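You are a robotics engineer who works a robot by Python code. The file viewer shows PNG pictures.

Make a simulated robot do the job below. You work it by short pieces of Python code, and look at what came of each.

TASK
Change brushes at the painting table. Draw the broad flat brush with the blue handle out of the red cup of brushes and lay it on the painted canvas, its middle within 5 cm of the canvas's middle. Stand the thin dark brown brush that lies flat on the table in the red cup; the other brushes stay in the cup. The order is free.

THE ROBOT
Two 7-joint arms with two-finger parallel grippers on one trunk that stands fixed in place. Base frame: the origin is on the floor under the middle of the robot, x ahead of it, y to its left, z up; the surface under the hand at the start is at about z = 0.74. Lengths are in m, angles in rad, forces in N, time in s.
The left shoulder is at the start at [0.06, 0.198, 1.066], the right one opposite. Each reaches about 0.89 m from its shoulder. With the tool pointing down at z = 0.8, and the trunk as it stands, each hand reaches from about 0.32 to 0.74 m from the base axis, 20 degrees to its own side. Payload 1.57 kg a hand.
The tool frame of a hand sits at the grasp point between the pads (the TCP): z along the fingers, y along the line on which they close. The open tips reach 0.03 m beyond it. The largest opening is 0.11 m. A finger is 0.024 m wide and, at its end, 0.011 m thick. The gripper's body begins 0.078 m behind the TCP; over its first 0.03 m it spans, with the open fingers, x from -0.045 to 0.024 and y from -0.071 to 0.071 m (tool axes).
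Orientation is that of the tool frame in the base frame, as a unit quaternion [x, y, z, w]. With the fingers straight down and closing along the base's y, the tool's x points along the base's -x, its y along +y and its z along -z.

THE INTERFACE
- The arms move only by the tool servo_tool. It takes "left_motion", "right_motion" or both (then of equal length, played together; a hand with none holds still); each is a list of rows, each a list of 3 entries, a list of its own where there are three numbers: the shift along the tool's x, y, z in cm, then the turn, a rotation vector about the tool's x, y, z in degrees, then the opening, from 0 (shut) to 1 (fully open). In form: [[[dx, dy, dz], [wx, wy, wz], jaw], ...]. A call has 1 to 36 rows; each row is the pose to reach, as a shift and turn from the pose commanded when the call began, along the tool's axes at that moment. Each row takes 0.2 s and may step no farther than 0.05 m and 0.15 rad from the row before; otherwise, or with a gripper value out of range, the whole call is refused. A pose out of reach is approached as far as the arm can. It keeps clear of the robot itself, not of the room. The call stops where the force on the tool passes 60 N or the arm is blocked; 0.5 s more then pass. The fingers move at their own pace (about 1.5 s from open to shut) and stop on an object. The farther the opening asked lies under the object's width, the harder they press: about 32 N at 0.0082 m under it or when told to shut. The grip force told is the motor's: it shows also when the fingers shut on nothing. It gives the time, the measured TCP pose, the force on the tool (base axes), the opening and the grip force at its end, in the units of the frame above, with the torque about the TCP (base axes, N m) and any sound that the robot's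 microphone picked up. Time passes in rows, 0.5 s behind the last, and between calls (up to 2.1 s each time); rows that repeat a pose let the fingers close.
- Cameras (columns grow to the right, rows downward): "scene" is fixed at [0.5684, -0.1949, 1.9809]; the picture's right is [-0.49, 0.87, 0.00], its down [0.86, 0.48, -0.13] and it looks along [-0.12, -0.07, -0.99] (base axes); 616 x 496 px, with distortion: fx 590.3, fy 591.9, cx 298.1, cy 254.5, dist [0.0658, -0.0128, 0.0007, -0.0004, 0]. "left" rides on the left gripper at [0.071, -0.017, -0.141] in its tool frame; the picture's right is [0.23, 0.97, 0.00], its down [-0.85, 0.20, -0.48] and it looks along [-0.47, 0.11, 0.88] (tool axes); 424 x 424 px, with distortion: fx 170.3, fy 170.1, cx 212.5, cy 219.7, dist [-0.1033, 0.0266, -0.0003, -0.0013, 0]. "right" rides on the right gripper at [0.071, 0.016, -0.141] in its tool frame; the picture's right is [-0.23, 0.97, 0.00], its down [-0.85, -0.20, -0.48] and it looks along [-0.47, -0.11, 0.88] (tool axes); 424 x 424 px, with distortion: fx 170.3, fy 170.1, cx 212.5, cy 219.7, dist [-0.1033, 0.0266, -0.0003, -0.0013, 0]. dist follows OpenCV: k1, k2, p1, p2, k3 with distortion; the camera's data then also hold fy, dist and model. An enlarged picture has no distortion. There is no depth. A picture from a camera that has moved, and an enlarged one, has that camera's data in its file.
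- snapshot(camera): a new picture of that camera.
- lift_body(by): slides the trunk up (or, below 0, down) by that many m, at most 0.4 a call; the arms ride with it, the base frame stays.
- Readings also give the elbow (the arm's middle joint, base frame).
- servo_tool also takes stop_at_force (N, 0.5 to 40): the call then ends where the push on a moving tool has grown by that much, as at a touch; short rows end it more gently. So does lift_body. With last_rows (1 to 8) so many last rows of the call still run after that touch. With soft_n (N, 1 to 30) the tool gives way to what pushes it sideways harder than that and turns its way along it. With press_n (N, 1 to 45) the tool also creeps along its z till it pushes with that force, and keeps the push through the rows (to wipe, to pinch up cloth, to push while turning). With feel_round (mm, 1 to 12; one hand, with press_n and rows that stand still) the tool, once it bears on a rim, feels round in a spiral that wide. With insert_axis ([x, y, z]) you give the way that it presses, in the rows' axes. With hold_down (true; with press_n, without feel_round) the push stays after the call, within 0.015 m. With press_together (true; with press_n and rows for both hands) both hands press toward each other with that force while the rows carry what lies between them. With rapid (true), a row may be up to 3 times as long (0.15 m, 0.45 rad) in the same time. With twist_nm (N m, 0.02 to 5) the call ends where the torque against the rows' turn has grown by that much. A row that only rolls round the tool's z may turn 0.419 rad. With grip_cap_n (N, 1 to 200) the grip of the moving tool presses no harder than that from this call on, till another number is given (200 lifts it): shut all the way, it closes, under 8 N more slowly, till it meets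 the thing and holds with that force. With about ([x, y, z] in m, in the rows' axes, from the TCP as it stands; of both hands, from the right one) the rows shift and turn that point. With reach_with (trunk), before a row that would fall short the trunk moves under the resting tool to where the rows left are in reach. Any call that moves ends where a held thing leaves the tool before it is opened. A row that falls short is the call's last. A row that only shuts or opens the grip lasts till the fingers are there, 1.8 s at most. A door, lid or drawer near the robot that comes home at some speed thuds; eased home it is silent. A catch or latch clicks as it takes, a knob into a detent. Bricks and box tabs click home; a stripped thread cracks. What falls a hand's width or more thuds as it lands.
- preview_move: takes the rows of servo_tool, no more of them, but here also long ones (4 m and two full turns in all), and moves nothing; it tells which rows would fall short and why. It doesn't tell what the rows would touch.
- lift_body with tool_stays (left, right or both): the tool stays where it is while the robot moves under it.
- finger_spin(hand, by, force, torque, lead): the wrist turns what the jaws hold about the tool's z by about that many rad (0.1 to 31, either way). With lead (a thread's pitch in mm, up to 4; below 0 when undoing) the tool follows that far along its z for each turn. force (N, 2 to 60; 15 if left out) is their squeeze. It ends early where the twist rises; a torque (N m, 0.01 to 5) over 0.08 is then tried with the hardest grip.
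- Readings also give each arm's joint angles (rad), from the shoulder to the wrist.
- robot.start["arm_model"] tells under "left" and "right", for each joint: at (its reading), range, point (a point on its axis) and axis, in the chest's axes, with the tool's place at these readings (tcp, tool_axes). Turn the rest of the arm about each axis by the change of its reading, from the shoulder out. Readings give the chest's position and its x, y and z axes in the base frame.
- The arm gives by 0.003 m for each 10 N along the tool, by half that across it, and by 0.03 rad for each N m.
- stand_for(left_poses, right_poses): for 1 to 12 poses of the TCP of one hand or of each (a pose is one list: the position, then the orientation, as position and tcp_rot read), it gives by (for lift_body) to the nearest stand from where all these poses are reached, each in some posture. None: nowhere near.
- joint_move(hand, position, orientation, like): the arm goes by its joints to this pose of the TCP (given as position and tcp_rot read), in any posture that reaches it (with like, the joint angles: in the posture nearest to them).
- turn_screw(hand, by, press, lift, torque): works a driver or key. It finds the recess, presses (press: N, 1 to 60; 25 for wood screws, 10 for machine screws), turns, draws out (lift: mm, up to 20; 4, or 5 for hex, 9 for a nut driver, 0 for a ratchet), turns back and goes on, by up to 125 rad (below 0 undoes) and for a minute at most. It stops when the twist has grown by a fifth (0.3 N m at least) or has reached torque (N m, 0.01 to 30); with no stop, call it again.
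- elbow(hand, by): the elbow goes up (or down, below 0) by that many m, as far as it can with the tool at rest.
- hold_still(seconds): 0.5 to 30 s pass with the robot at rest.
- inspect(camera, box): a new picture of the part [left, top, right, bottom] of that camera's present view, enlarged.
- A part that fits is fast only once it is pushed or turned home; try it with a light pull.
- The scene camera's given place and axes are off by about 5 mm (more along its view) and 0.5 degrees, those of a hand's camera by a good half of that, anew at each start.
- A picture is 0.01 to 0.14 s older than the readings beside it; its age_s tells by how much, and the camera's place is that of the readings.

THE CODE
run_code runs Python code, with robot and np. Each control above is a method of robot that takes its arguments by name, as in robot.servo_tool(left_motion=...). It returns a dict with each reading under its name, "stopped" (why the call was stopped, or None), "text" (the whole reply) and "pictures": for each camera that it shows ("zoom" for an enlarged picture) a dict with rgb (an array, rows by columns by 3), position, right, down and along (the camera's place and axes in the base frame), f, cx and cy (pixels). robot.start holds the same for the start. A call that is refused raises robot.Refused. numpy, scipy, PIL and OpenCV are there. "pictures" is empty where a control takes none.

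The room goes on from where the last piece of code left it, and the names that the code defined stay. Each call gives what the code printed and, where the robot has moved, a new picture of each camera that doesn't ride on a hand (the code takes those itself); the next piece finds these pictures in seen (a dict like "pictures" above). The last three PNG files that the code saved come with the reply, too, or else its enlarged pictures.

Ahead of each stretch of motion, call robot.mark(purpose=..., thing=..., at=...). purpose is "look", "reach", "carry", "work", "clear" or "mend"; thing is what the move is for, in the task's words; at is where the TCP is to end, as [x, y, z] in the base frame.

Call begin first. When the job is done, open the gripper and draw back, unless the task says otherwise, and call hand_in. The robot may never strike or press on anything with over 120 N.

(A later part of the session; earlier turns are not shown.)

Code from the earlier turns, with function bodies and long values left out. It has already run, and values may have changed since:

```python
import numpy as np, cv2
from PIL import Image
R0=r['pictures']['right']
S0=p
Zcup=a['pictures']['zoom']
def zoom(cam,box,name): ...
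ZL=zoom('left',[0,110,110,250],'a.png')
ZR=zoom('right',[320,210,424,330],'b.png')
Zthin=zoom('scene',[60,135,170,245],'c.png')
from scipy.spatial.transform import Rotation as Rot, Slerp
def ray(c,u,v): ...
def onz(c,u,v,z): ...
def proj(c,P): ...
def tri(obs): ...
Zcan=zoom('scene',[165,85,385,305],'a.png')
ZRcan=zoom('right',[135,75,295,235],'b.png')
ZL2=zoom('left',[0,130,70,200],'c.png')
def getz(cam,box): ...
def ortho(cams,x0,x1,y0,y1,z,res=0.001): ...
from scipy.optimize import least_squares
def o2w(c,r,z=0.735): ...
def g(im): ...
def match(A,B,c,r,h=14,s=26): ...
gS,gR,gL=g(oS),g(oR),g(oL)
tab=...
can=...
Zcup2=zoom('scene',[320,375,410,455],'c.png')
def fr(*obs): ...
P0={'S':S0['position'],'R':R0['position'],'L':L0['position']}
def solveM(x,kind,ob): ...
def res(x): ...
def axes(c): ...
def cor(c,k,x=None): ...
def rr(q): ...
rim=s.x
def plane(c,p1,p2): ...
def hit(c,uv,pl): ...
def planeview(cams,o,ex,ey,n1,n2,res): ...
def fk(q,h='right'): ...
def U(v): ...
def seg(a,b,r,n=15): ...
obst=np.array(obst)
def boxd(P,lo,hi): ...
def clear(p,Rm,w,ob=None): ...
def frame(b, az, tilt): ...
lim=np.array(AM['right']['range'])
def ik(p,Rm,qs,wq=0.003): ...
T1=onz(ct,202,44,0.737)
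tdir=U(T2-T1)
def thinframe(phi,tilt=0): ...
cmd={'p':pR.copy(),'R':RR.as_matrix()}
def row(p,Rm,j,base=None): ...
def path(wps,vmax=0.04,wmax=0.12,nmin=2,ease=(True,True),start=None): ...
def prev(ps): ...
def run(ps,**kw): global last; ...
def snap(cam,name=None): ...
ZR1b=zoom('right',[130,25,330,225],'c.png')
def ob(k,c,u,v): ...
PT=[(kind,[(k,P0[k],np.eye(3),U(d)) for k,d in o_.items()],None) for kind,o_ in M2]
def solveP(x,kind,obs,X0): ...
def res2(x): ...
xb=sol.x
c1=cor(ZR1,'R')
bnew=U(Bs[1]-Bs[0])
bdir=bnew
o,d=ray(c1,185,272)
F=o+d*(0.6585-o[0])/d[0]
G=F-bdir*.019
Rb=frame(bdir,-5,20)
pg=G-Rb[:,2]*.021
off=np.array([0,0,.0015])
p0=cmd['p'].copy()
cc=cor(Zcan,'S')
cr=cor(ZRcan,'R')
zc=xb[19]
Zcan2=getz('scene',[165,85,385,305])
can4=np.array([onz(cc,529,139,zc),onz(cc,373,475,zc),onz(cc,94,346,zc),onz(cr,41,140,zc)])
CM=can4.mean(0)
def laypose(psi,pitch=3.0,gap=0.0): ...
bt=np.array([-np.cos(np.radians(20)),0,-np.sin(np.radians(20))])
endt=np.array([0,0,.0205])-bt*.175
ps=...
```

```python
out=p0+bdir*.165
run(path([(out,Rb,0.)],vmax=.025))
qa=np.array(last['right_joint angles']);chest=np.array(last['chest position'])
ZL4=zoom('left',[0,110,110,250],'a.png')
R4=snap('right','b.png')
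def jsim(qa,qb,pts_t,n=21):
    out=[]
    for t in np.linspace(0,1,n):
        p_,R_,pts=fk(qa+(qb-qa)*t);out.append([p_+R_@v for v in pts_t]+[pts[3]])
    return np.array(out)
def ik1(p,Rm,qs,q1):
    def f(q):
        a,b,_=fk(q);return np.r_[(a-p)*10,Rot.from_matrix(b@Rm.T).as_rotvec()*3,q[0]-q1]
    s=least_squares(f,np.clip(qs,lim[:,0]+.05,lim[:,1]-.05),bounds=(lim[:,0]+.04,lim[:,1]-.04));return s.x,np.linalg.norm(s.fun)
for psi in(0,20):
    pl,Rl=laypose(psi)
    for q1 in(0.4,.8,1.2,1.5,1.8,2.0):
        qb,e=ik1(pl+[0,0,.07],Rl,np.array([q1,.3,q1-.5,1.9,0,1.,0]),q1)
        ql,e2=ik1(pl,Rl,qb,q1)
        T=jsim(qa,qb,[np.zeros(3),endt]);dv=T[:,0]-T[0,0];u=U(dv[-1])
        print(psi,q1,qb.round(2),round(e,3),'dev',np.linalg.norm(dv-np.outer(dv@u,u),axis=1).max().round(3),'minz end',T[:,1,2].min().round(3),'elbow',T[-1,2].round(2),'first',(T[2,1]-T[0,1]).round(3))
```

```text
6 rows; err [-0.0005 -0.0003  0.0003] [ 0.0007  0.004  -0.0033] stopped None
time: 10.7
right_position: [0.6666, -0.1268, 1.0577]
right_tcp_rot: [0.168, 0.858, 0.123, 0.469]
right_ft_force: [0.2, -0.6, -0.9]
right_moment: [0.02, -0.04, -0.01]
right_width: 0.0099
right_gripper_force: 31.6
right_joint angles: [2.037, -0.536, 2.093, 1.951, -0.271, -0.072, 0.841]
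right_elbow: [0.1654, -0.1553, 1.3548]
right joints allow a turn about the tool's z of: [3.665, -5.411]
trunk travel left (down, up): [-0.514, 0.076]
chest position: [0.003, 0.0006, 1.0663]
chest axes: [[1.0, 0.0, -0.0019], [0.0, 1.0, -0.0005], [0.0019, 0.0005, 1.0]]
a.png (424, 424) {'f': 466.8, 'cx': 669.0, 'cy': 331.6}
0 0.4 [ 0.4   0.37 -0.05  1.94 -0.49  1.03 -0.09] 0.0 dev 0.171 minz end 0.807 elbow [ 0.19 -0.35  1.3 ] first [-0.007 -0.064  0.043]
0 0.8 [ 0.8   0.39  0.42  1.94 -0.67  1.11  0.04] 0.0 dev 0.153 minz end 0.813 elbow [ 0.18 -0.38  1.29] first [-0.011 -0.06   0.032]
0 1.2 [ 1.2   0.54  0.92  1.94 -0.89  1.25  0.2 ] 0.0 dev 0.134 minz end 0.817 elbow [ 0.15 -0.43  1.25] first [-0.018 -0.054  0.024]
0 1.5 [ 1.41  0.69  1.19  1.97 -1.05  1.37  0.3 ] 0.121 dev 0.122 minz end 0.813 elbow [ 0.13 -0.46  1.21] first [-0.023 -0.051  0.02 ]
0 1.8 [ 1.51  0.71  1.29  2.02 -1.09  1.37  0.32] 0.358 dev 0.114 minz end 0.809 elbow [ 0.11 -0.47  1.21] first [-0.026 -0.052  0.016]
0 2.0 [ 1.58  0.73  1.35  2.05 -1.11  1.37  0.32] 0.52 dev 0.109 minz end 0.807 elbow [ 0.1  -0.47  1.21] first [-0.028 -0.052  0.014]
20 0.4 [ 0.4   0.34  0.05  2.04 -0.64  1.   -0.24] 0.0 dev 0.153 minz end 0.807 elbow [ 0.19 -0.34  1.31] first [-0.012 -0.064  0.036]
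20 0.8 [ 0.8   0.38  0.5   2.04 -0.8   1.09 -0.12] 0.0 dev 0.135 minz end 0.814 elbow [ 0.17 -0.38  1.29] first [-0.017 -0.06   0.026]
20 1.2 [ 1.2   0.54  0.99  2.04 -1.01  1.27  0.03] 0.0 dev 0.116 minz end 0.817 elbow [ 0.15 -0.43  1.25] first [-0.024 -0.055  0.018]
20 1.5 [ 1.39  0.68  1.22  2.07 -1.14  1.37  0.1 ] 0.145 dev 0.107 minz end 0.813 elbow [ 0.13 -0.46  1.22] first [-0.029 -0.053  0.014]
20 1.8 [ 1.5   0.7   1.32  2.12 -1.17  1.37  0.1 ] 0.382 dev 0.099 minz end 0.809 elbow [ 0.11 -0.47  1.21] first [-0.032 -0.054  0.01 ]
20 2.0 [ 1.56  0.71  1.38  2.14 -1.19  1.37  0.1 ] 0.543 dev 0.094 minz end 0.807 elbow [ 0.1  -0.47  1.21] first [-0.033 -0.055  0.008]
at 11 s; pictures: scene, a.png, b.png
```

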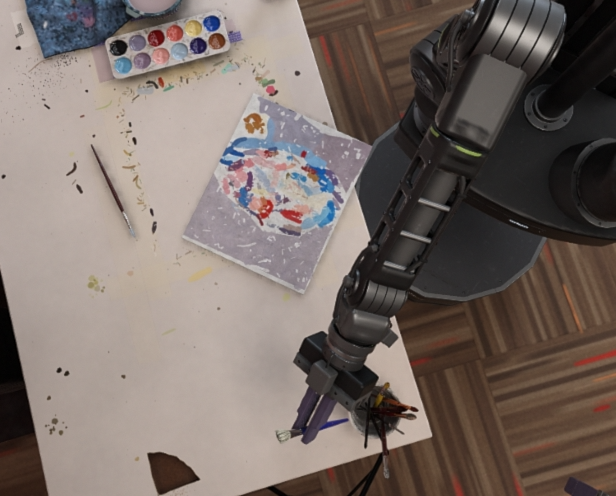

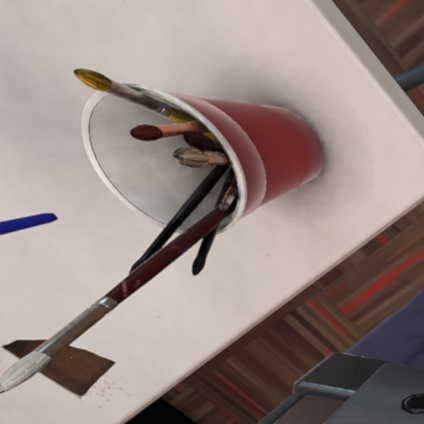

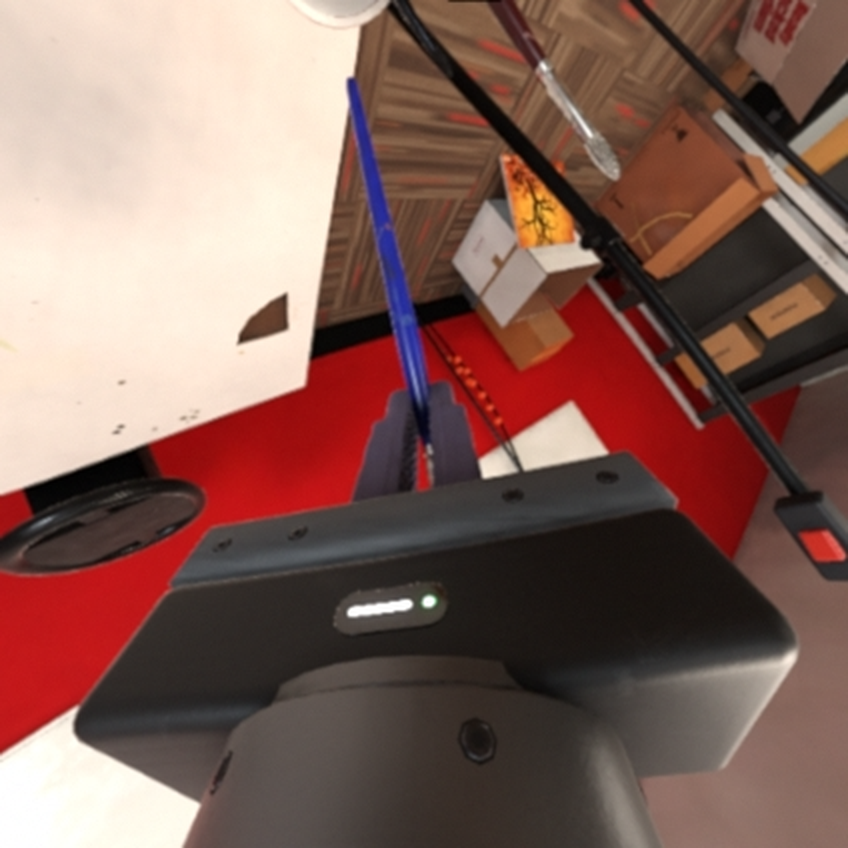

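```python
def meas(): return np.array(last['right_position']),Rot.from_quat(last['right_tcp_rot']).as_matrix()
pm,Rm=meas()
E,e=tri([(cor(ZL4,'L'),56,216),(cor(R4,'R'),175.5,39.5),(cor(seen['scene'],'S'),348,420)]);print(E,e,Rm.T@(E-pm),endt)
Zcup3=zoom('scene',[330,372,420,452],'c.png')
pl,Rl=laypose(15)
hov=pl+[0,0,.07]
qb,e=ik1(hov,Rl,np.array([.8,.38,.5,2.04,-.8,1.09,-.12]),.8)
T=jsim(qa,qb,[np.zeros(3),endt],11);print(T[:,:2].reshape(-1,6))
robot.mark(purpose='carry',thing='broad flat brush with the blue handle',at=list(map(float,pl)))
last=robot.joint_move(hand='right',position=list(map(float,hov)),orientation=list(map(float,Rot.from_matrix(Rl).as_quat())),like=list(map(float,qb)))
print(last['text']);cmd.update(p=hov,R=Rl,j=0.)
print(meas()[0]-hov,Rot.from_matrix(meas()[1]@Rl.T).as_rotvec())
R5=snap('right','a.png')
```

```text
[ 0.6514 -0.057   0.8908] [0.0001, 0.001, 0.0011] [ 0.1633 -0.0004  0.0793] [0.1644 0.     0.0804]
c.png (616, 500) {'f': 3743.8, 'cx': -177.3, 'cy': -739.1}
[[ 0.6664 -0.1257  1.0607  0.652  -0.0546  0.8927]
 [ 0.6527 -0.1702  1.0939  0.6365 -0.1146  0.9203]
 [ 0.6339 -0.2153  1.1117  0.6106 -0.1717  0.9355]
 [ 0.6117 -0.2585  1.1124  0.5753 -0.2234  0.9365]
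 [ 0.587  -0.2968  1.0962  0.5322 -0.2679  0.924 ]
 [ 0.5602 -0.3278  1.0653  0.4824 -0.3042  0.9013]
 [ 0.5303 -0.3501  1.0233  0.4269 -0.3329  0.8733]
 [ 0.4965 -0.3639  0.9752  0.3672 -0.3559  0.8459]
 [ 0.4576 -0.3709  0.9261  0.3054 -0.3767  0.8245]
 [ 0.4136 -0.3744  0.8813  0.2453 -0.3987  0.8137]
 [ 0.3659 -0.3779  0.8455  0.1913 -0.4247  0.8167]]
Traceback (most recent call last):
  File "code18", line 11, in <module>
    last=robot.joint_move(hand='right',position=list(map(float,hov)),orientation=list(map(float,Rot.from_matrix(Rl).as_quat())),like=list(map(float,qb)))
Refused: it found no way there; nothing moved
at 11 s; pictures: scene, c.png
```

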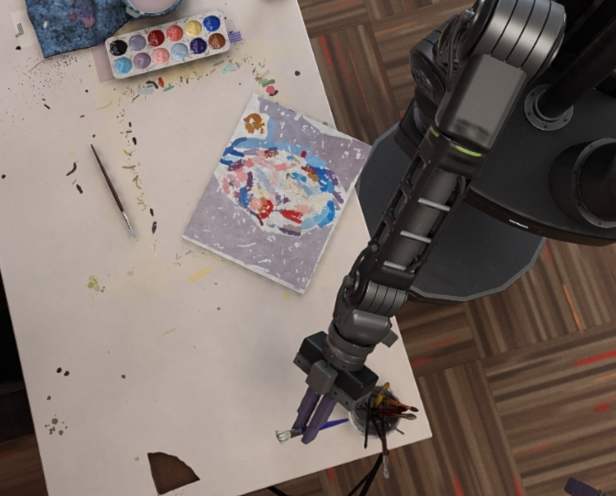

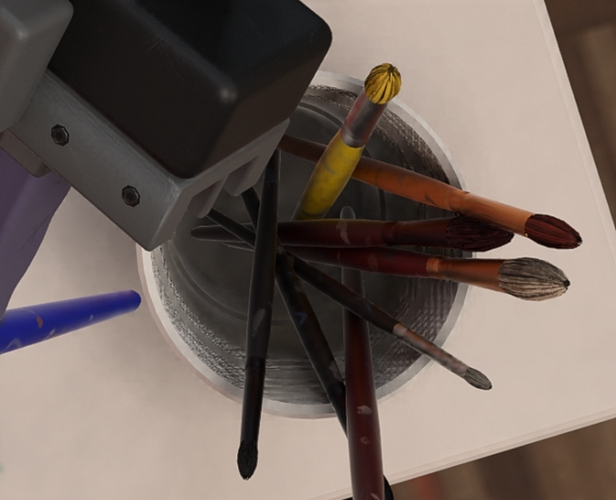

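```python
Rth=thinframe(6);pth=T1+tdir*.15-Rth[:,2]*.03+[0,0,.003]
for psi in(0,20,35,50):
    pl,Rl=laypose(psi);sl=Slerp([0,1],Rot.from_matrix([Rb,Rl]))
    for name,mid in [('str',None),('a',([.55,-.33,1.03],.4)),('b',([.58,-.36,.95],.5)),('c',([.52,-.28,1.0],.8)),('d',([.55,-.40,1.0],.2))]:
        w=([(np.array(mid[0]),sl(mid[1]).as_matrix(),0.)] if mid else [])+[(pl+[0,0,.05],Rl,0.)]
        ps=path(w)
        print(psi,name,len(ps),prev(ps+[(pl,Rl,0),(pl+[0,0,.06],Rl,0),(pth+[0,0,.06],Rth,0),(pth,Rth,0)])[:150])
```

```text
0 str 13 right hand would fall short: row 9, 10, 11, 12, 13, 14, 15, 16, 17 (row 9: joint 1 at its end (1 is at the shoulder); short by 0.008 m and 0.017 rad; 
0 a 16 right hand would fall short: row 10, 11, 12, 13, 14, 15, 16, 17, 18, 19, 20 (row 10: joint 1 at its end (1 is at the shoulder); short by 0.016 m and 0
0 b 16 right hand would fall short: row 6, 7, 8, 9, 10, 11, 12, 13, 14, 15, 16, 17, 18, 19, 20 (row 6: joint 1 at its end (1 is at the shoulder); short by 0.
0 c 18 right hand would fall short: row 11, 12, 13, 14, 15, 16, 17, 18, 19, 20, 21, 22 (row 11: joint 1, 6 at its end (1 is at the shoulder); short by 0.032 
0 d 20 right hand would fall short: row 9, 10, 11, 12, 13, 14, 15, 16, 17, 18, 19, 20, 21, 22, 23, 24 (row 9: joint 1 at its end (1 is at the shoulder); shor
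20 str 14 right hand would fall short: row 11, 12, 13, 14, 15, 16, 17, 18 (row 11: joint 1 at its end (1 is at the shoulder); short by 0.022 m and 0.07 rad; ano
20 a 16 right hand would fall short: row 10, 11, 12, 13, 14, 15, 16, 17, 18, 19, 20 (row 10: joint 1 at its end (1 is at the shoulder); short by 0.013 m and 0
20 b 16 right hand would fall short: row 6, 7, 8, 9, 10, 11, 12, 13, 14, 15, 16, 17, 18, 19, 20 (row 6: joint 1 at its end (1 is at the shoulder); short by 0.
20 c 19 right hand would fall short: row 14, 15, 16, 17, 18, 19, 20, 21, 22, 23 (row 14: joint 1 at its end (1 is at the shoulder); short by 0.027 m and 0.035
20 d 21 right hand would fall short: row 9, 10, 11, 12, 13, 14, 15, 16, 17, 18, 19, 20, 21, 22, 23, 24, 25 (row 9: joint 1 at its end (1 is at the shoulder); 
35 str 15 right hand would fall short: row 13, 14, 15, 16, 17, 18, 19 (row 13: joint 1 at its end (1 is at the shoulder); short by 0.016 m and 0.052 rad; anothe
35 a 17 right hand would fall short: row 11, 12, 13, 14, 15, 16, 17, 18, 19, 20, 21 (row 11: joint 1 at its end (1 is at the shoulder); short by 0.013 m and 0
35 b 17 right hand would fall short: row 6, 7, 8, 9, 10, 11, 12, 13, 14, 15, 16, 17, 18, 19, 20, 21 (row 6: joint 1 at its end (1 is at the shoulder); short b
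35 c 20 right hand would fall short: row 18, 19, 20, 21, 22, 23, 24 (row 18: joint 1 at its end (1 is at the shoulder); short by 0.033 m and 0.035 rad; anothe
35 d 22 right hand would fall short: row 9, 10, 11, 12, 13, 14, 15, 16, 17, 18, 19, 20, 21, 22, 23, 24, 25, 26 (row 9: joint 1 at its end (1 is at the shoulde
50 str 16 right hand would fall short: row 17, 19, 20 (row 17: joint 1, 2 at its end (1 is at the shoulder); short by 0.026 m and 0.0 rad; another posture of th
50 a 18 right hand would fall short: row 19, 21, 22 (row 19: joint 1, 2 at its end (1 is at the shoulder); short by 0.025 m and 0.0 rad; another posture of th
50 b 17 right hand would fall short: row 6, 7, 8, 9, 10, 11, 12, 13, 14, 15, 18, 20, 21 (row 6: joint 1 at its end (1 is at the shoulder); short by 0.024 m an
50 c 21 right hand would fall short: row 22, 24, 25 (row 22: joint 1, 2 at its end (1 is at the shoulder); short by 0.026 m and 0.0 rad; another posture of th
50 d 23 right hand would fall short: row 9, 10, 11, 12, 13, 14, 15, 16, 17, 18, 19, 20, 21, 22, 23, 24, 25, 26, 27 (row 9: joint 1 at its end (1 is at the sho
at 11 s; pictures: scene
```

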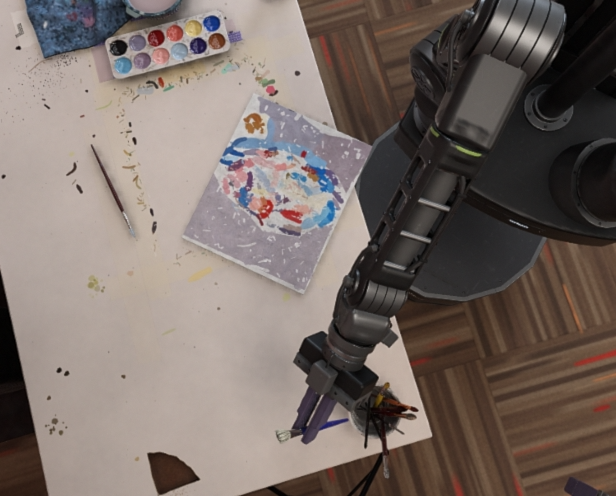

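```python
import itertools
pl,Rl=laypose(20);sl=Slerp([0,1],Rot.from_matrix([Rb,Rl]))
for (x,y),z,f in itertools.product([(.5,-.28),(.44,-.33),(.38,-.36),(.42,-.22),(.48,-.42)],(1.0,1.07,1.13),(.5,.8)):
    ps=path([(np.array([x,y,z]),sl(f).as_matrix(),0.),(pl+[0,0,.05],Rl,0.)])
    print(x,y,z,f,len(ps),prev(ps+[(pl,Rl,0),(pl+[0,0,.06],Rl,0),(pth+[0,0,.06],Rth,0),(pth,Rth,0)])[:130])
```

```text
0.5 -0.28 1.0 0.5 14 right hand would fall short: row 11, 12, 13, 14, 15, 16, 17, 18 (row 11: joint 1 at its end (1 is at the shoulder); short by 0.005
0.5 -0.28 1.0 0.8 18 right hand would fall short: row 15, 16, 17, 18, 19, 20, 21, 22 (row 15: joint 1 at its end (1 is at the shoulder); short by 0.041
0.5 -0.28 1.07 0.5 17 every row is in reach
0.5 -0.28 1.07 0.8 21 right hand would fall short: row 18, 19, 20, 21, 22, 23, 24, 25 (row 18: joint 1 at its end (1 is at the shoulder); short by 0.028
0.5 -0.28 1.13 0.5 20 every row is in reach
0.5 -0.28 1.13 0.8 23 right hand would fall short: row 11, 12, 13, 14, 15, 20, 21, 22, 23, 24, 25, 26, 27 (row 11: joint 1, 6 at its end (1 is at the sh
0.44 -0.33 1.0 0.5 17 every row is in reach
0.44 -0.33 1.0 0.8 17 right hand would fall short: row 14, 15, 16, 17, 18, 19, 20, 21 (row 14: joint 1 at its end (1 is at the shoulder); short by 0.012
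0.44 -0.33 1.07 0.5 18 every row is in reach
0.44 -0.33 1.07 0.8 20 every row is in reach
0.44 -0.33 1.13 0.5 21 every row is in reach
0.44 -0.33 1.13 0.8 22 right hand would fall short: row 11, 12, 13, 14, 19, 20, 21, 22, 23, 24, 25, 26 (row 11: joint 6 at its end (1 is at the shoulder)
0.38 -0.36 1.0 0.5 20 every row is in reach
0.38 -0.36 1.0 0.8 18 every row is in reach
0.38 -0.36 1.07 0.5 21 every row is in reach
0.38 -0.36 1.07 0.8 21 every row is in reach
0.38 -0.36 1.13 0.5 23 every row is in reach
0.38 -0.36 1.13 0.8 23 right hand would fall short: row 12, 13, 14, 15 (row 12: joint 6 at its end (1 is at the shoulder); short by 0.021 m and 0.105 rad
0.42 -0.22 1.0 0.5 16 every row is in reach
0.42 -0.22 1.0 0.8 19 right hand would fall short: row 17, 18, 19, 20, 21, 22, 23 (row 17: joint 1 at its end (1 is at the shoulder); short by 0.016 m a
0.42 -0.22 1.07 0.5 18 every row is in reach
0.42 -0.22 1.07 0.8 21 right hand would fall short: row 19, 20, 21, 22, 23, 24, 25 (row 19: joint 1 at its end (1 is at the shoulder); short by 0.015 m a
0.42 -0.22 1.13 0.5 21 every row is in reach
0.42 -0.22 1.13 0.8 23 right hand would fall short: row 12, 13, 14, 21, 22, 23, 24, 25, 26, 27 (row 12: joint 6 at its end (1 is at the shoulder); short 
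0.48 -0.42 1.0 0.5 20 right hand would fall short: row 12, 13, 14, 15, 16, 17, 18, 19, 20, 21, 22, 23, 24 (row 12: joint 1 at its end (1 is at the shoul
0.48 -0.42 1.0 0.8 18 right hand would fall short: row 8, 9, 10, 11, 12, 13, 14, 15, 16, 17, 18, 19, 20, 21, 22 (row 8: joint 1 at its end (1 is at the 
0.48 -0.42 1.07 0.5 21 every row is in reach
0.48 -0.42 1.07 0.8 21 right hand would fall short: row 9, 10, 11, 12, 13, 14, 15, 16, 17, 18, 19, 20, 21, 22, 23, 24, 25 (row 9: joint 1 at its end (1 i
0.48 -0.42 1.13 0.5 23 every row is in reach
0.48 -0.42 1.13 0.8 23 right hand would fall short: row 10, 11, 12, 13, 14, 15, 16, 17, 18, 19, 20, 21, 22, 23, 24, 25, 26, 27 (row 10: joint 1, 6 at its
at 11 s; pictures: scene
```

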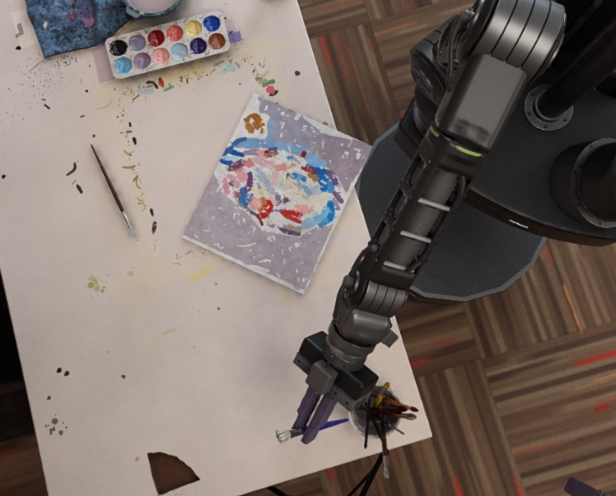

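```python
hov=pl+[0,0,.05]
ps=path([(np.array([.44,-.33,1.04]),sl(.55).as_matrix(),0.),(hov,Rl,0.)])
tx=prev(ps+[(pl,Rl,0),(pl+[0,0,.06],Rl,0),(pth+[0,0,.06],Rth,0),(pth,Rth,0)]);print(tx)
ends=np.array([p_+R_@endt for p_,R_,j in ps]);print(ends)
dmin=min(np.linalg.norm(obst[:,:3]+[0,0,.004]-e_,axis=1).min() for e_ in ends);print(dmin)
if 'every row' in tx and dmin>.03 and ends[:,0].min()>.18:
    run(ps)
    R5=snap('right','a.png')
```

```text
every row is in reach
[[ 0.637  -0.0674  0.8912]
 [ 0.6055 -0.0904  0.8957]
 [ 0.5588 -0.1251  0.9031]
 [ 0.5133 -0.1597  0.9104]
 [ 0.4694 -0.1936  0.9171]
 [ 0.4278 -0.2265  0.9222]
 [ 0.3887 -0.2578  0.925 ]
 [ 0.3528 -0.2871  0.9247]
 [ 0.3205 -0.3138  0.9206]
 [ 0.2919 -0.3379  0.9122]
 [ 0.2671 -0.3594  0.8996]
 [ 0.2463 -0.3783  0.8833]
 [ 0.229  -0.3949  0.8641]
 [ 0.215  -0.4097  0.8427]
 [ 0.2037 -0.4232  0.82  ]
 [ 0.1975 -0.4316  0.8045]
 [ 0.1947 -0.4357  0.7967]]
0.040446148436183604
17 rows; err [ 0.0002 -0.0001  0.0005] [ 0.0013 -0.0009 -0.0016] stopped None
time: 15.1
right_position: [0.3648, -0.3739, 0.826]
right_tcp_rot: [-0.171, 0.974, -0.025, -0.145]
right_ft_force: [0.2, 0.8, -0.4]
right_moment: [0.02, 0.0, 0.0]
right_width: 0.0099
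right_gripper_force: 31.7
right_joint angles: [1.148, 0.555, 0.909, 2.04, -1.025, 1.215, 0.044]
right_elbow: [0.1591, -0.4268, 1.2492]
right joints allow a turn about the tool's z of: [3.142, -3.142]
trunk travel left (down, up): [-0.514, 0.076]
chest position: [0.0009, -0.0001, 1.0667]
chest axes: [[1.0, 0.0, -0.0017], [0.0, 1.0, 0.0004], [0.0017, -0.0004, 1.0]]
at 15 s; pictures: scene, a.png
```

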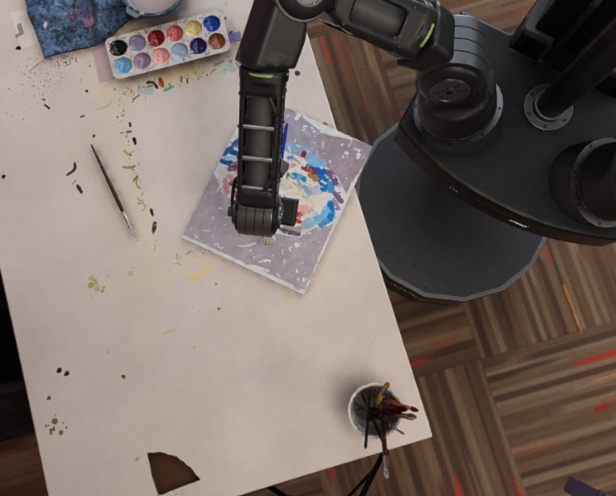

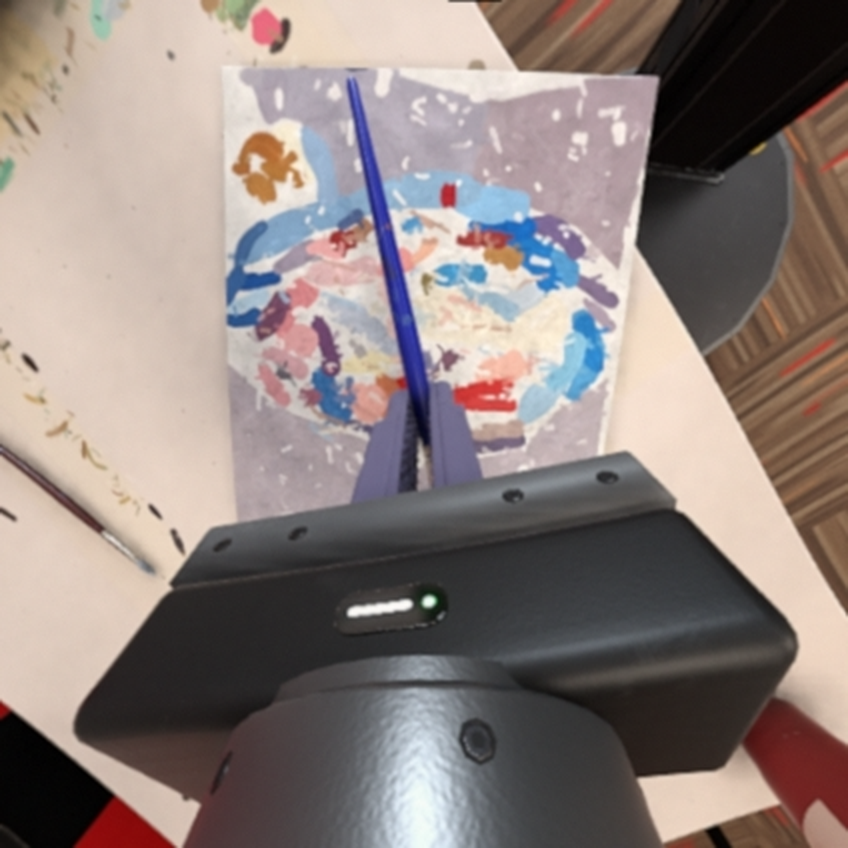

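```python
def addview(tiles,zv,feats,thr=.88,show=None):
    oV=ortho(tiles,0,1.1,-1.0,0.2,zv);gV=g(oV);c=tiles[0];n=0
    if show: Image.fromarray(oV[:750,:900]).save(show)
    for kind,(c_,r_) in feats:
        x,y,s=match(gS,gV,c_,r_,h=12,s=20)
        if s<thr: continue
        ds=U(o2w(c_,r_)-S0['position']);o_=('R',c['position'],axes(c)@axes(R0).T,U(o2w(x,y,zv)-c['position']))
        for p_ in PT:
            if p_[1][0][0]=='S' and np.linalg.norm(p_[1][0][3]-ds)<1e-6: p_[1].append(o_);break
        else: PT.append((kind,[('S',P0['S'],np.eye(3),ds),o_],None))
        print(kind,c_,r_,round(x-c_,1),round(y-r_,1),round(s,2),end=' | ')
    print()
feats=[('t',f) for f in tab+[(311,433),(344,452),(375,488),(245,527),(209,497)]]+[('c',f) for f in can]
R5t=[getz('right',[x,y,x+130,y+130]) for x in (0,105,210) for y in (0,85,170)]
addview(R5t,.741,feats,show='a.png')
sol=least_squares(res2,xb,loss='soft_l1');xb=sol.x;print(xb,sol.cost);print(np.sqrt(np.diag(np.linalg.inv(sol.jac.T@sol.jac)))[18:])
print(np.array([np.abs(solveP(xb,*p_)[1]).max() for p_ in PT]))
Zcup4=zoom('scene',[332,374,422,450],'c.png')
```

```text
t 291 378 -4.1 -8.0 0.99 | t 290 408 -4.5 -8.8 0.99 | t 273 237 -5.0 -19.0 0.94 | t 404 494 -7.1 -9.9 1.0 | t 426 520 -8.0 -11.0 0.97 | t 562 555 8.7 5.0 1.0 | t 320 205 -2.8 -3.8 0.99 | t 311 433 -5.3 -9.3 0.99 | t 344 452 -5.4 -9.3 0.98 | t 375 488 -6.6 -10.0 0.99 | c 497 215 -7.5 -2.3 0.99 | c 626 223 -8.9 -0.6 0.94 | c 665 255 -10.4 -0.7 1.0 | c 560 258 -8.7 -2.1 0.98 | c 515 315 -9.1 -3.4 0.99 | c 668 352 -12.0 -2.3 0.99 | c 684 382 -11.8 -2.9 1.0 | c 730 270 -11.9 -0.0 1.0 | c 690 165 -10.2 1.5 0.98 | c 525 420 -9.6 -4.9 0.97 | c 640 330 -10.8 -2.4 0.98 | 
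[-0.0054  0.0037 -0.008  -0.0129 -0.0015 -0.0069 -0.0012  0.0016  0.0062
 -0.0004 -0.0042  0.0029 -0.0003 -0.0076 -0.0007 -0.0072  0.0025  0.0032
  0.7436  0.7465] 185.10050162984572
[0.0007 0.0008]
[0.0001 0.0002 0.0002 0.0002 0.0001 0.0001 0.0069 0.0001 0.0004 0.0004
 0.0107 0.0006 0.0002 0.0002 0.0003 0.0005 0.0002 0.0001 0.0002 0.0001
 0.0004 0.0003 0.0005 0.0001 0.0009 0.0003 0.0002 0.0004 0.0005 0.0004
 0.0004 0.0004 0.0003 0.0001 0.0006 0.0013 0.0012 0.0007 0.001  0.0003
 0.0013 0.0007 0.0012 0.0003 0.0028 0.0001 0.0001 0.0001]
c.png (616, 500) {'f': 3940.2, 'cx': -215.9, 'cy': -791.0}
at 15 s; pictures: a.png, c.png
```

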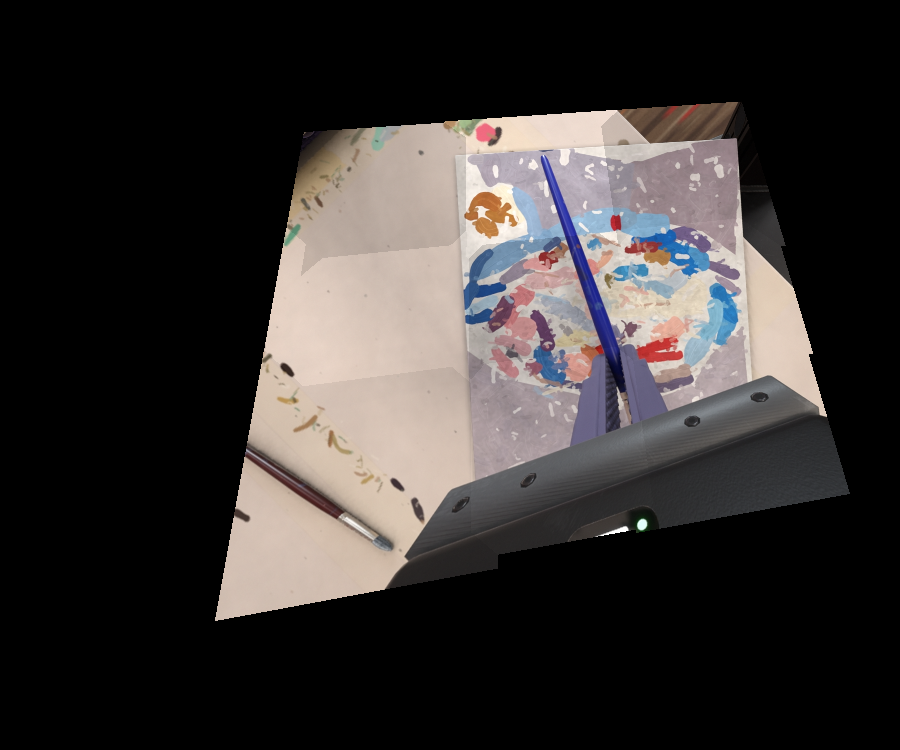

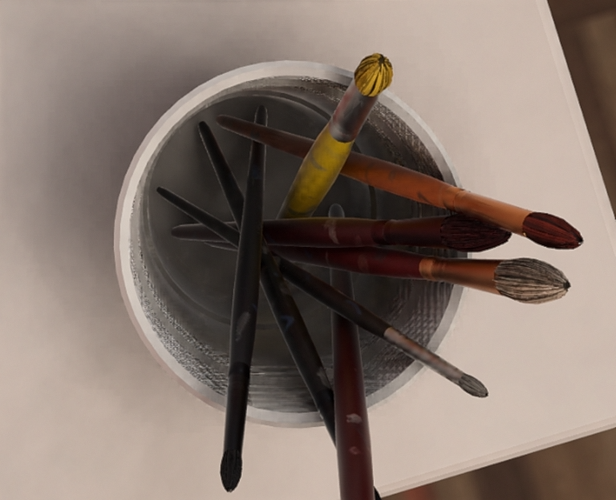

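```python
PT[6][1].pop();PT[10][1].pop()
def refit(sp=.0008,sr=.002):
    global xb,xall,views
    views=sorted({tuple(np.round(o[1],3)) for p_ in PT for o in p_[1] if o[0]=='R'})
    def pts(x):
        out=[]
        for kind,obs,X0 in PT:
            o2=[]
            for k,o,Rr,d in obs:
                if k=='R' and kind!='k':
                    i=20+6*views.index(tuple(np.round(o,3)));o=o+x[i:i+3];d=U(d+np.cross(x[i+3:i+6],d))
                o2.append((k,o,Rr,d))
            out.append((kind,o2,X0))
        return out
    def f(x):
        out=[solveP(x,*p_)[1]/(0.001 if p_[0]=='f' else 0.0005 if p_[0]=='k' else .0003) for p_ in pts(x)]
        out+= [x[0:3]/np.array([.005,.005,.008]),x[3:6]/0.007,x[6:9]/.0025,x[9:12]/.004,x[12:15]/.0025,x[15:18]/.004]
        out.append((x[20:].reshape(-1,6)/np.array([sp]*3+[sr]*3)).ravel())
        return np.concatenate(out)
    s=least_squares(f,np.r_[xb,np.zeros(6*len(views))],loss='soft_l1',max_nfev=25);xall=s.x;xb=s.x[:20]
    print(xb,s.cost,'\n',s.x[20:].reshape(-1,6),np.sqrt(np.diag(np.linalg.inv(s.jac.T@s.jac)))[18:20])
    print(np.array([np.abs(solveP(xall,*p_)[1]).max() for p_ in pts(xall)]))
    return [solveP(xall,*p_)[0] for p_ in pts(xall)]
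XX=refit()
```

```text
[-0.0033 -0.0015 -0.0075 -0.0081  0.0008 -0.0082 -0.0022  0.0006  0.0037
  0.0015 -0.0008  0.0019 -0.0006 -0.0063 -0.0003 -0.0018  0.0029  0.0009
  0.7386  0.7427] 39.33474470070992 
 [[-0.0001 -0.0011  0.0002  0.0027 -0.0015  0.0006]
 [ 0.0003  0.0018 -0.0007  0.0022 -0.0002  0.0009]
 [-0.0005  0.0005  0.0005  0.0001  0.0032 -0.0035]] [0.0017 0.0016]
[0.     0.0001 0.     0.0002 0.0001 0.0001 0.0002 0.0001 0.0003 0.0002
 0.0001 0.0007 0.     0.0002 0.0002 0.0001 0.0001 0.     0.0001 0.0003
 0.0001 0.0002 0.0002 0.0001 0.0005 0.0002 0.0001 0.0002 0.0001 0.0002
 0.0001 0.0002 0.0002 0.0001 0.0003 0.0003 0.0008 0.0007 0.0011 0.0005
 0.0008 0.0006 0.0013 0.0002 0.0003 0.0001 0.0001 0.    ]
at 15 s; pictures: none, as the robot has not moved
```

```python
run(path([(pl+[0,0,.007],Rl,0.)],vmax=.025))
run([(pl+[0,0,dz],Rl,0.) for dz in np.arange(.0055,-.003,-.0013)],stop_at_force=2.0)
pm,Rm=meas();print('corner z',(pm+Rm@np.array([-.012,0,.03]))[2],'end z',(pm+Rm@endt)[2])
R6=snap('right','a.png')
```

```text
2 rows; err [-0.002   0.0001  0.0015] [ 0.001  -0.001  -0.0036] stopped None
time: 16.0
right_position: [0.3626, -0.3737, 0.784]
right_tcp_rot: [-0.17, 0.974, -0.025, -0.145]
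right_ft_force: [0.0, 0.6, 0.4]
right_moment: [0.04, 0.0, 0.02]
right_width: 0.0099
right_gripper_force: 31.8
right_joint angles: [1.103, 0.651, 0.817, 2.032, -1.121, 1.159, 0.099]
right_elbow: [0.176, -0.4377, 1.2243]
right joints allow a turn about the tool's z of: [3.142, -3.142]
trunk travel left (down, up): [-0.514, 0.076]
chest position: [0.001, -0.0002, 1.0667]
chest axes: [[1.0, 0.0, -0.0017], [0.0, 1.0, 0.0004], [0.0017, -0.0004, 1.0]]
7 rows; err [ 0.0001 -0.0012  0.0032] [ 0.001  -0.001  -0.0036] stopped None
time: 17.6
right_position: [0.3647, -0.375, 0.7764]
right_tcp_rot: [-0.17, 0.974, -0.025, -0.145]
right_ft_force: [-0.3, -1.8, 1.7]
right_moment: [-0.02, -0.01, 0.01]
right_width: 0.0099
right_gripper_force: 32.3
right_joint angles: [1.091, 0.672, 0.799, 2.025, -1.138, 1.152, 0.11]
right_elbow: [0.1823, -0.4419, 1.2195]
right joints allow a turn about the tool's z of: [3.142, -3.142]
trunk travel left (down, up): [-0.514, 0.076]
chest position: [0.0009, -0.0001, 1.0667]
chest axes: [[1.0, 0.0, -0.0017], [0.0, 1.0, 0.0004], [0.0017, -0.0004, 1.0]]
corner z 0.7442057816750165 end z 0.747412808961785
at 18 s; pictures: scene, a.png
```

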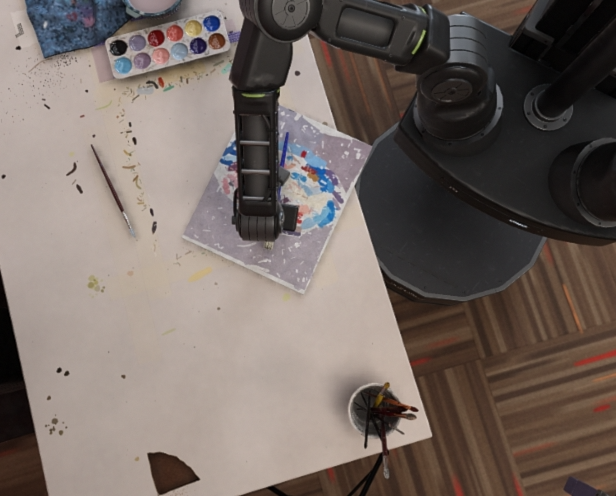

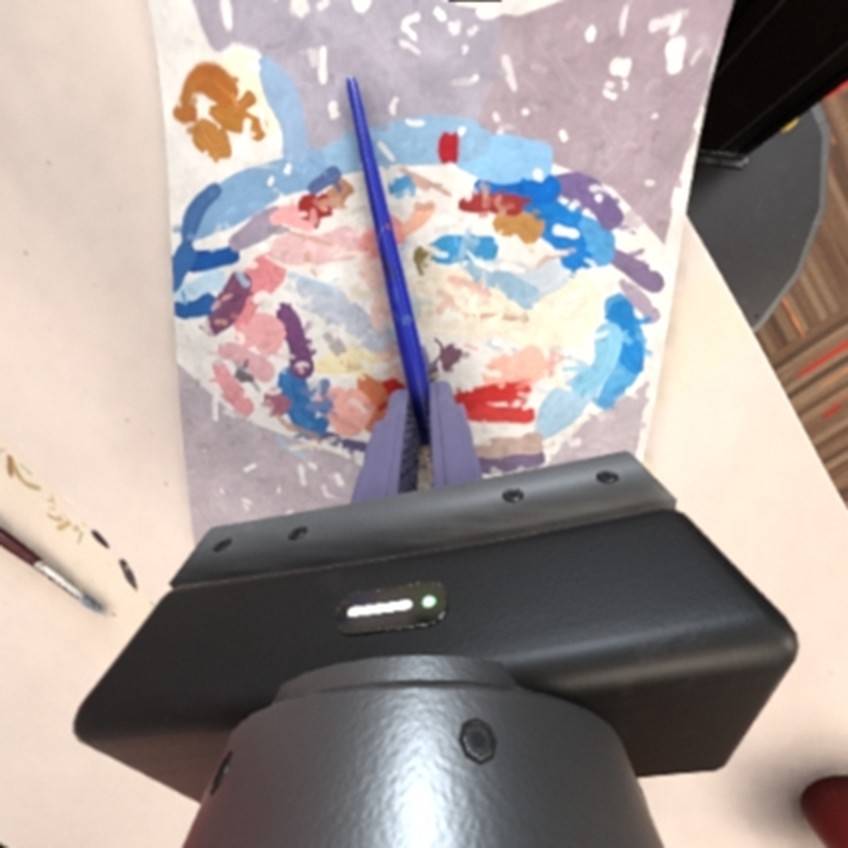

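```python
c4=cor(Zcup4,'S');cL=cor(ZL,'L');cL2=cor(ZL2,'L');cR=cor(ZR,'R');cS2=cor(Zcup2,'S');c1b=cor(ZR1b,'R')
s=least_squares(rr,rim,loss='soft_l1',f_scale=.001);rim=s.x;print('rim',rim);cupc=rim[:2]
zf=.746
tipsO=dict(orange=XX[39],long=XX[42],black=XX[41],yellow=XX[43],grey=XX[44])
tipsO['black2'],e=tri([(cL,195,274),(c1b,280,284),(cor(Zcup,'S'),386,375)]);print(e)
tipsO['tan'],e=tri([(cL2,278,190),(c4,570,287)]);print(e)
tipsO['dred'],e=tri([(cL2,297,158),(c4,510,236)]);print(e)
lows=dict(orange=(218,120),long=(336,204),black=(261,107),yellow=(258,280),grey=(158,189),black2=(201,122),tan=(195,238),dred=(172,232))
lines={k:(onz(c4,*lows[k],zf),tipsO[k]) for k in lows}
for k,(a_,b_) in lines.items():
    m=a_+(b_-a_)*(rim[2]-a_[2])/(b_[2]-a_[2]);print(k,a_,b_,np.linalg.norm(a_[:2]-cupc).round(3),np.linalg.norm(m[:2]-cupc).round(3))
obst=[]
for k,(a_,b_) in lines.items(): seg(a_,b_,.005,60)
inner=np.array(obst)
for t in np.linspace(0,2*np.pi,80): obst.append(np.r_[cupc+.048*np.array([np.cos(t),np.sin(t)]),rim[2]-.002,.002])
obst=np.array(obst)
def lineclear(a_,b_):
    u=U(b_-a_);d=inner[:,:3]-a_;t=np.clip(d@u,0,.23);return np.linalg.norm(d-np.outer(t,u),axis=1).min()
print('blue line',lineclear(F-bdir*.19,F))
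best=[]
for al in range(-150,-29,10):
    top=np.r_[cupc+.0395*np.array([np.cos(np.radians(al)),np.sin(np.radians(al))]),rim[2]]
    cand=[]
    for dx in np.arange(-.026,.027,.002):
        for dy in np.arange(-.026,.027,.002):
            if np.hypot(dx,dy)>.026: continue
            a_=np.r_[cupc+[dx,dy],zf];u=U(top-a_);tl=np.degrees(np.arccos(u[2]))
            if tl>=17: cand.append((round(lineclear(a_,top),4),round(dx,3),round(dy,3),round(tl,1),round(np.degrees(np.arctan2(u[1],u[0])))))
    print(al,np.array(max(cand)))
ct=cor(Zthin,'S');T1=onz(ct,202,44,xb[18]+.004);T2=onz(ct,395,466,xb[18]+.004);tdir=U(T2-T1);print(T1,T2,np.linalg.norm(T2-T1))
```

```text
rim [ 0.6158 -0.0165  0.8535  0.0496]
[0.0007, 0.0008, 0.0012]
[0.0005, 0.0005]
[0.0003, 0.0003]
orange [ 0.5997 -0.036   0.746 ] [0.6896 0.0218 1.0045] 0.025 0.022
long [0.6045 0.0071 0.746 ] [ 0.6565 -0.0658  0.9174] 0.026 0.031
black [ 0.59   -0.0263  0.746 ] [0.6243 0.0422 0.8847] 0.028 0.043
yellow [ 0.6357 -0.0032  0.746 ] [ 0.6263 -0.0624  0.93  ] 0.024 0.026
grey [ 0.6266 -0.0423  0.746 ] [ 0.6148 -0.0531  0.9124] 0.028 0.033
black2 [ 0.6027 -0.0402  0.746 ] [0.6669 0.03   0.9007] 0.027 0.04
tan [ 0.634  -0.0257  0.746 ] [0.5879 0.0434 0.9093] 0.02 0.038
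dred [ 0.6358 -0.0326  0.746 ] [0.5846 0.0288 0.885 ] 0.026 0.037
blue line 0.0027503306543829494
-150 [   0.011    0.002    0.008   23.    -143.   ]
-140 [   0.0108   -0.        0.01     23.4    -131.    ]
-130 [   0.0103   -0.004     0.01     23.     -118.    ]
-120 [   0.0101   -0.006     0.012    24.2    -107.    ]
-110 [  0.0093  -0.01     0.01    23.7    -94.    ]
-100 [  0.0088  -0.012    0.014   26.3    -84.    ]
-90 [  0.0067  -0.018   -0.002   21.2    -64.    ]
-80 [   0.0057    0.024    -0.008    18.2    -119.    ]
-70 [   0.0094    0.026    -0.       20.     -109.    ]
-60 [   0.01     0.026   -0.      17.9   -100.   ]
-50 [  0.0066   0.024    0.008   19.6    -88.    ]
-40 [  0.0086  -0.002   -0.016   17.4    -16.    ]
-30 [ 0.0106 -0.     -0.016  17.8    -6.    ]
[ 0.4218 -0.7904  0.7426] [ 0.5513 -0.6061  0.7426] 0.22528778149540132
at 18 s; pictures: none, as the robot has not moved
```

```python
tipsO.update(orange=XX[36],long=XX[39],black=XX[38],yellow=XX[40],grey=XX[41])
lines={k:(onz(c4,*lows[k],zf),tipsO[k]) for k in lows}
for k,(a_,b_) in lines.items():
    m=a_+(b_-a_)*(rim[2]-a_[2])/(b_[2]-a_[2]);print(k,a_,b_,np.linalg.norm(a_[:2]-cupc).round(3),np.linalg.norm(m[:2]-cupc).round(3))
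obst=[]
for k,(a_,b_) in lines.items(): seg(a_,b_,.005,80)
inner=np.array(obst)
for t in np.linspace(0,2*np.pi,80): obst.append(np.r_[cupc+.048*np.array([np.cos(t),np.sin(t)]),rim[2]-.002,.002])
obst=np.array(obst)
print('blue line',lineclear(F-bdir*.19,F))
opts={}
for al in range(-150,-29,10):
    top=np.r_[cupc+.037*np.array([np.cos(np.radians(al)),np.sin(np.radians(al))]),rim[2]]
    for tmin in(10,17):
        cand=[]
        for dx in np.arange(-.024,.025,.002):
            for dy in np.arange(-.024,.025,.002):
                if np.hypot(dx,dy)>.024: continue
                a_=np.r_[cupc+[dx,dy],zf];u=U(top-a_);tl=np.degrees(np.arccos(u[2]))
                if tl>=tmin: cand.append((round(lineclear(a_,top),4),round(dx,3),round(dy,3),round(tl,1),round(np.degrees(np.arctan2(u[1],u[0])))))
        b_=max(cand);a_=np.r_[cupc+b_[1:3],zf];u=U(top-a_);opts[al,tmin]=(a_,u)
        cl=[]
        for az in(0,15,30,45):
            Rm=frame(u,az,0);cl.append((az,min(clear(a_+u*.15-Rm[:,2]*.026,Rm,.03).values()),round(float(Rm[2,2]),2)))
        print(al,np.array(b_),cl)
```

```text
orange [ 0.5997 -0.036   0.746 ] [0.5755 0.0379 0.9228] 0.025 0.04
long [0.6045 0.0071 0.746 ] [0.6896 0.0218 1.0045] 0.026 0.038
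black [ 0.59   -0.0263  0.746 ] [ 0.6763 -0.0098  0.9021] 0.028 0.034
yellow [ 0.6357 -0.0032  0.746 ] [ 0.5605 -0.0227  0.8843] 0.024 0.039
grey [ 0.6266 -0.0423  0.746 ] [0.6243 0.0422 0.8847] 0.028 0.041
black2 [ 0.6027 -0.0402  0.746 ] [0.6669 0.03   0.9007] 0.027 0.04
tan [ 0.634  -0.0257  0.746 ] [0.5879 0.0434 0.9093] 0.02 0.038
dred [ 0.6358 -0.0326  0.746 ] [0.5846 0.0288 0.885 ] 0.026 0.037
blue line 0.00544885218156477
-150 [   0.009    0.002    0.014   23.7   -136.   ] [(0, -0.012, 0.3), (15, -0.011, 0.36), (30, -0.01, 0.39), (45, -0.004, 0.4)]
-150 [   0.009    0.002    0.014   23.7   -136.   ] [(0, -0.012, 0.3), (15, -0.011, 0.36), (30, -0.01, 0.39), (45, -0.004, 0.4)]
-140 [   0.0092    0.        0.016    24.4    -125.    ] [(0, -0.007, 0.26), (15, -0.004, 0.33), (30, -0.004, 0.38), (45, -0.002, 0.41)]
-140 [   0.0092    0.        0.016    24.4    -125.    ] [(0, -0.007, 0.26), (15, -0.004, 0.33), (30, -0.004, 0.38), (45, -0.002, 0.41)]
-130 [   0.0089   -0.004     0.018    25.1    -113.    ] [(0, -0.002, 0.18), (15, 0.003, 0.28), (30, 0.005, 0.35), (45, 0.005, 0.4)]
-130 [   0.0089   -0.004     0.018    25.1    -113.    ] [(0, -0.002, 0.18), (15, 0.003, 0.28), (30, 0.005, 0.35), (45, 0.005, 0.4)]
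-120 [   0.0089    0.       -0.024    10.6    -157.    ] [(0, -0.007, 0.17), (15, 0.0, 0.18), (30, 0.004, 0.18), (45, 0.006, 0.17)]
-120 [   0.0079   -0.008     0.016    24.6    -102.    ] [(0, 0.002, 0.1), (15, 0.009, 0.21), (30, 0.012, 0.29), (45, 0.013, 0.36)]
-110 [   0.0092    0.002    -0.022    10.3    -139.    ] [(0, -0.002, 0.14), (15, 0.006, 0.16), (30, 0.011, 0.17), (45, 0.013, 0.18)]
-110 [  0.0079  -0.014    0.016   25.3    -88.    ] [(0, 0.005, -0.01), (15, 0.013, 0.11), (30, 0.013, 0.22), (45, 0.013, 0.31)]
-100 [   0.0083    0.002    -0.018    10.7    -115.    ] [(0, 0.001, 0.08), (15, 0.011, 0.12), (30, 0.018, 0.15), (45, 0.021, 0.17)]
-100 [  0.0077  -0.016    0.016   26.4    -80.    ] [(0, 0.006, -0.09), (15, 0.012, 0.04), (30, 0.012, 0.16), (45, 0.012, 0.27)]
-90 [  0.0088   0.002   -0.018   10.1    -96.    ] [(0, 0.001, 0.02), (15, 0.014, 0.06), (30, 0.023, 0.1), (45, 0.027, 0.14)]
-90 [  0.0065  -0.02     0.012   26.2    -68.    ] [(0, 0.009, -0.18), (15, 0.013, -0.06), (30, 0.012, 0.07), (45, 0.012, 0.19)]
-80 [  0.0085   0.      -0.018   10.3    -71.    ] [(0, 0.003, -0.06), (15, 0.016, -0.01), (30, 0.027, 0.03), (45, 0.027, 0.08)]
-80 [   0.0062    0.022     0.006    22.8    -110.    ] [(0, 0.006, 0.14), (15, 0.017, 0.24), (30, 0.016, 0.31), (45, 0.015, 0.36)]
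-70 [  0.0096   0.      -0.02    10.3    -49.    ] [(0, 0.005, -0.12), (15, 0.016, -0.08), (30, 0.027, -0.03), (45, 0.027, 0.01)]
-70 [   0.0072    0.022     0.006    21.3    -103.    ] [(0, 0.004, 0.09), (15, 0.018, 0.18), (30, 0.017, 0.26), (45, 0.017, 0.31)]
-60 [  0.0098   0.      -0.024   10.6    -23.    ] [(0, 0.008, -0.17), (15, 0.016, -0.15), (30, 0.027, -0.11), (45, 0.026, -0.07)]
-60 [  0.0077   0.022    0.004   18.6    -96.    ] [(0, 0.0, 0.03), (15, 0.018, 0.12), (30, 0.02, 0.19), (45, 0.019, 0.25)]
-50 [  0.0096  -0.002   -0.022   13.9    -14.    ] [(0, 0.008, -0.23), (15, 0.015, -0.21), (30, 0.021, -0.18), (45, 0.025, -0.13)]
-50 [  0.0076   0.022    0.006   17.7    -87.    ] [(0, -0.001, -0.02), (15, 0.016, 0.07), (30, 0.02, 0.14), (45, 0.02, 0.21)]
-40 [ 0.0096 -0.002  -0.022  15.8    -3.    ] [(0, 0.002, -0.27), (15, 0.008, -0.26), (30, 0.014, -0.23), (45, 0.018, -0.18)]
-40 [  0.0069  -0.004   -0.016   17.2    -14.    ] [(0, 0.002, -0.29), (15, 0.008, -0.26), (30, 0.014, -0.22), (45, 0.018, -0.16)]
-30 [  0.0095   0.022    0.004   12.9    -66.    ] [(0, 0.003, -0.09), (15, 0.008, -0.04), (30, 0.017, 0.02), (45, 0.02, 0.08)]
-30 [ 0.0088 -0.002  -0.022  17.7     6.    ] [(0, -0.003, -0.3), (15, 0.002, -0.3), (30, 0.007, -0.28), (45, 0.01, -0.24)]
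at 18 s; pictures: none, as the robot has not moved
```

```python
pm,Rm=meas()
prel=np.r_[pl[:2],pm[2]+.0005]
Rth=thinframe(5);zt=.740
Gt=T1+tdir*.153;Gt[2]=zt
pth=Gt-Rth[:,2]*.03
hovt=pth+[0,0,.045]
up=prel+[0,0,.045]
sl=Slerp([0,1],Rot.from_matrix([Rl,Rth]))
psA=[(prel,Rl,.3),(prel,Rl,.3)]+path([(up,Rl,.3)],vmax=.025,start={'p':prel,'R':Rl,'j':.3},ease=(True,False))
psB=path([((up+hovt)/2+[0,0,.015],sl(.5).as_matrix(),.3),(hovt,Rth,.27)],start={'p':up,'R':Rl,'j':.3})
tx=prev(psA+psB+[(pth,Rth,.27)]);print(tx)
if 'every row' in tx:
    robot.mark(purpose='clear',thing='broad flat brush with the blue handle',at=list(map(float,up)))
    run(psA)
    R7=snap('right','a.png')
    robot.mark(purpose='reach',thing='thin dark brown brush',at=list(map(float,pth)))
    run(psB)
    R8=snap('right','b.png')
    Zcan3=zoom('scene',[165,85,385,305],'c.png')
```

```text
every row is in reach
5 rows; err [-0.0018  0.0005  0.0023] [ 0.001  -0.001  -0.0036] stopped None
time: 19.1
right_position: [0.3628, -0.3733, 0.8242]
right_tcp_rot: [-0.17, 0.974, -0.025, -0.145]
right_ft_force: [-0.2, 0.1, 0.3]
right_moment: [-0.01, 0.0, -0.01]
right_width: 0.0328
right_gripper_force: 0.1
right_joint angles: [1.14, 0.555, 0.901, 2.044, -1.025, 1.208, 0.047]
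right_elbow: [0.1616, -0.4299, 1.2459]
right joints allow a turn about the tool's z of: [3.142, -3.142]
trunk travel left (down, up): [-0.514, 0.076]
chest position: [0.002, -0.0004, 1.0644]
chest axes: [[1.0, 0.0, -0.0017], [0.0, 1.0, 0.0004], [0.0017, -0.0004, 1.0]]
10 rows; err [-0.0002 -0.0022  0.0013] [-0.0026  0.0036  0.0027] stopped None
time: 22.1
right_position: [0.5074, -0.6659, 0.8162]
right_tcp_rot: [-0.462, 0.886, -0.039, 0.018]
right_ft_force: [0.5, -1.0, -0.3]
right_moment: [-0.02, -0.02, 0.02]
right_width: 0.0298
right_gripper_force: 0.1
right_joint angles: [1.105, 1.059, 0.908, 0.771, -1.079, 1.288, -1.445]
right_elbow: [0.2091, -0.4673, 1.1106]
right joints allow a turn about the tool's z of: [4.538, -1.571]
trunk travel left (down, up): [-0.514, 0.076]
chest position: [0.0027, -0.0, 1.0653]
chest axes: [[1.0, 0.0, -0.0019], [0.0, 1.0, 0.0009], [0.0019, -0.0009, 1.0]]
c.png (616, 500) {'f': 1351.8, 'cx': 360.4, 'cy': 385.1}
at 22 s; pictures: scene, a.png, b.png, c.png
```

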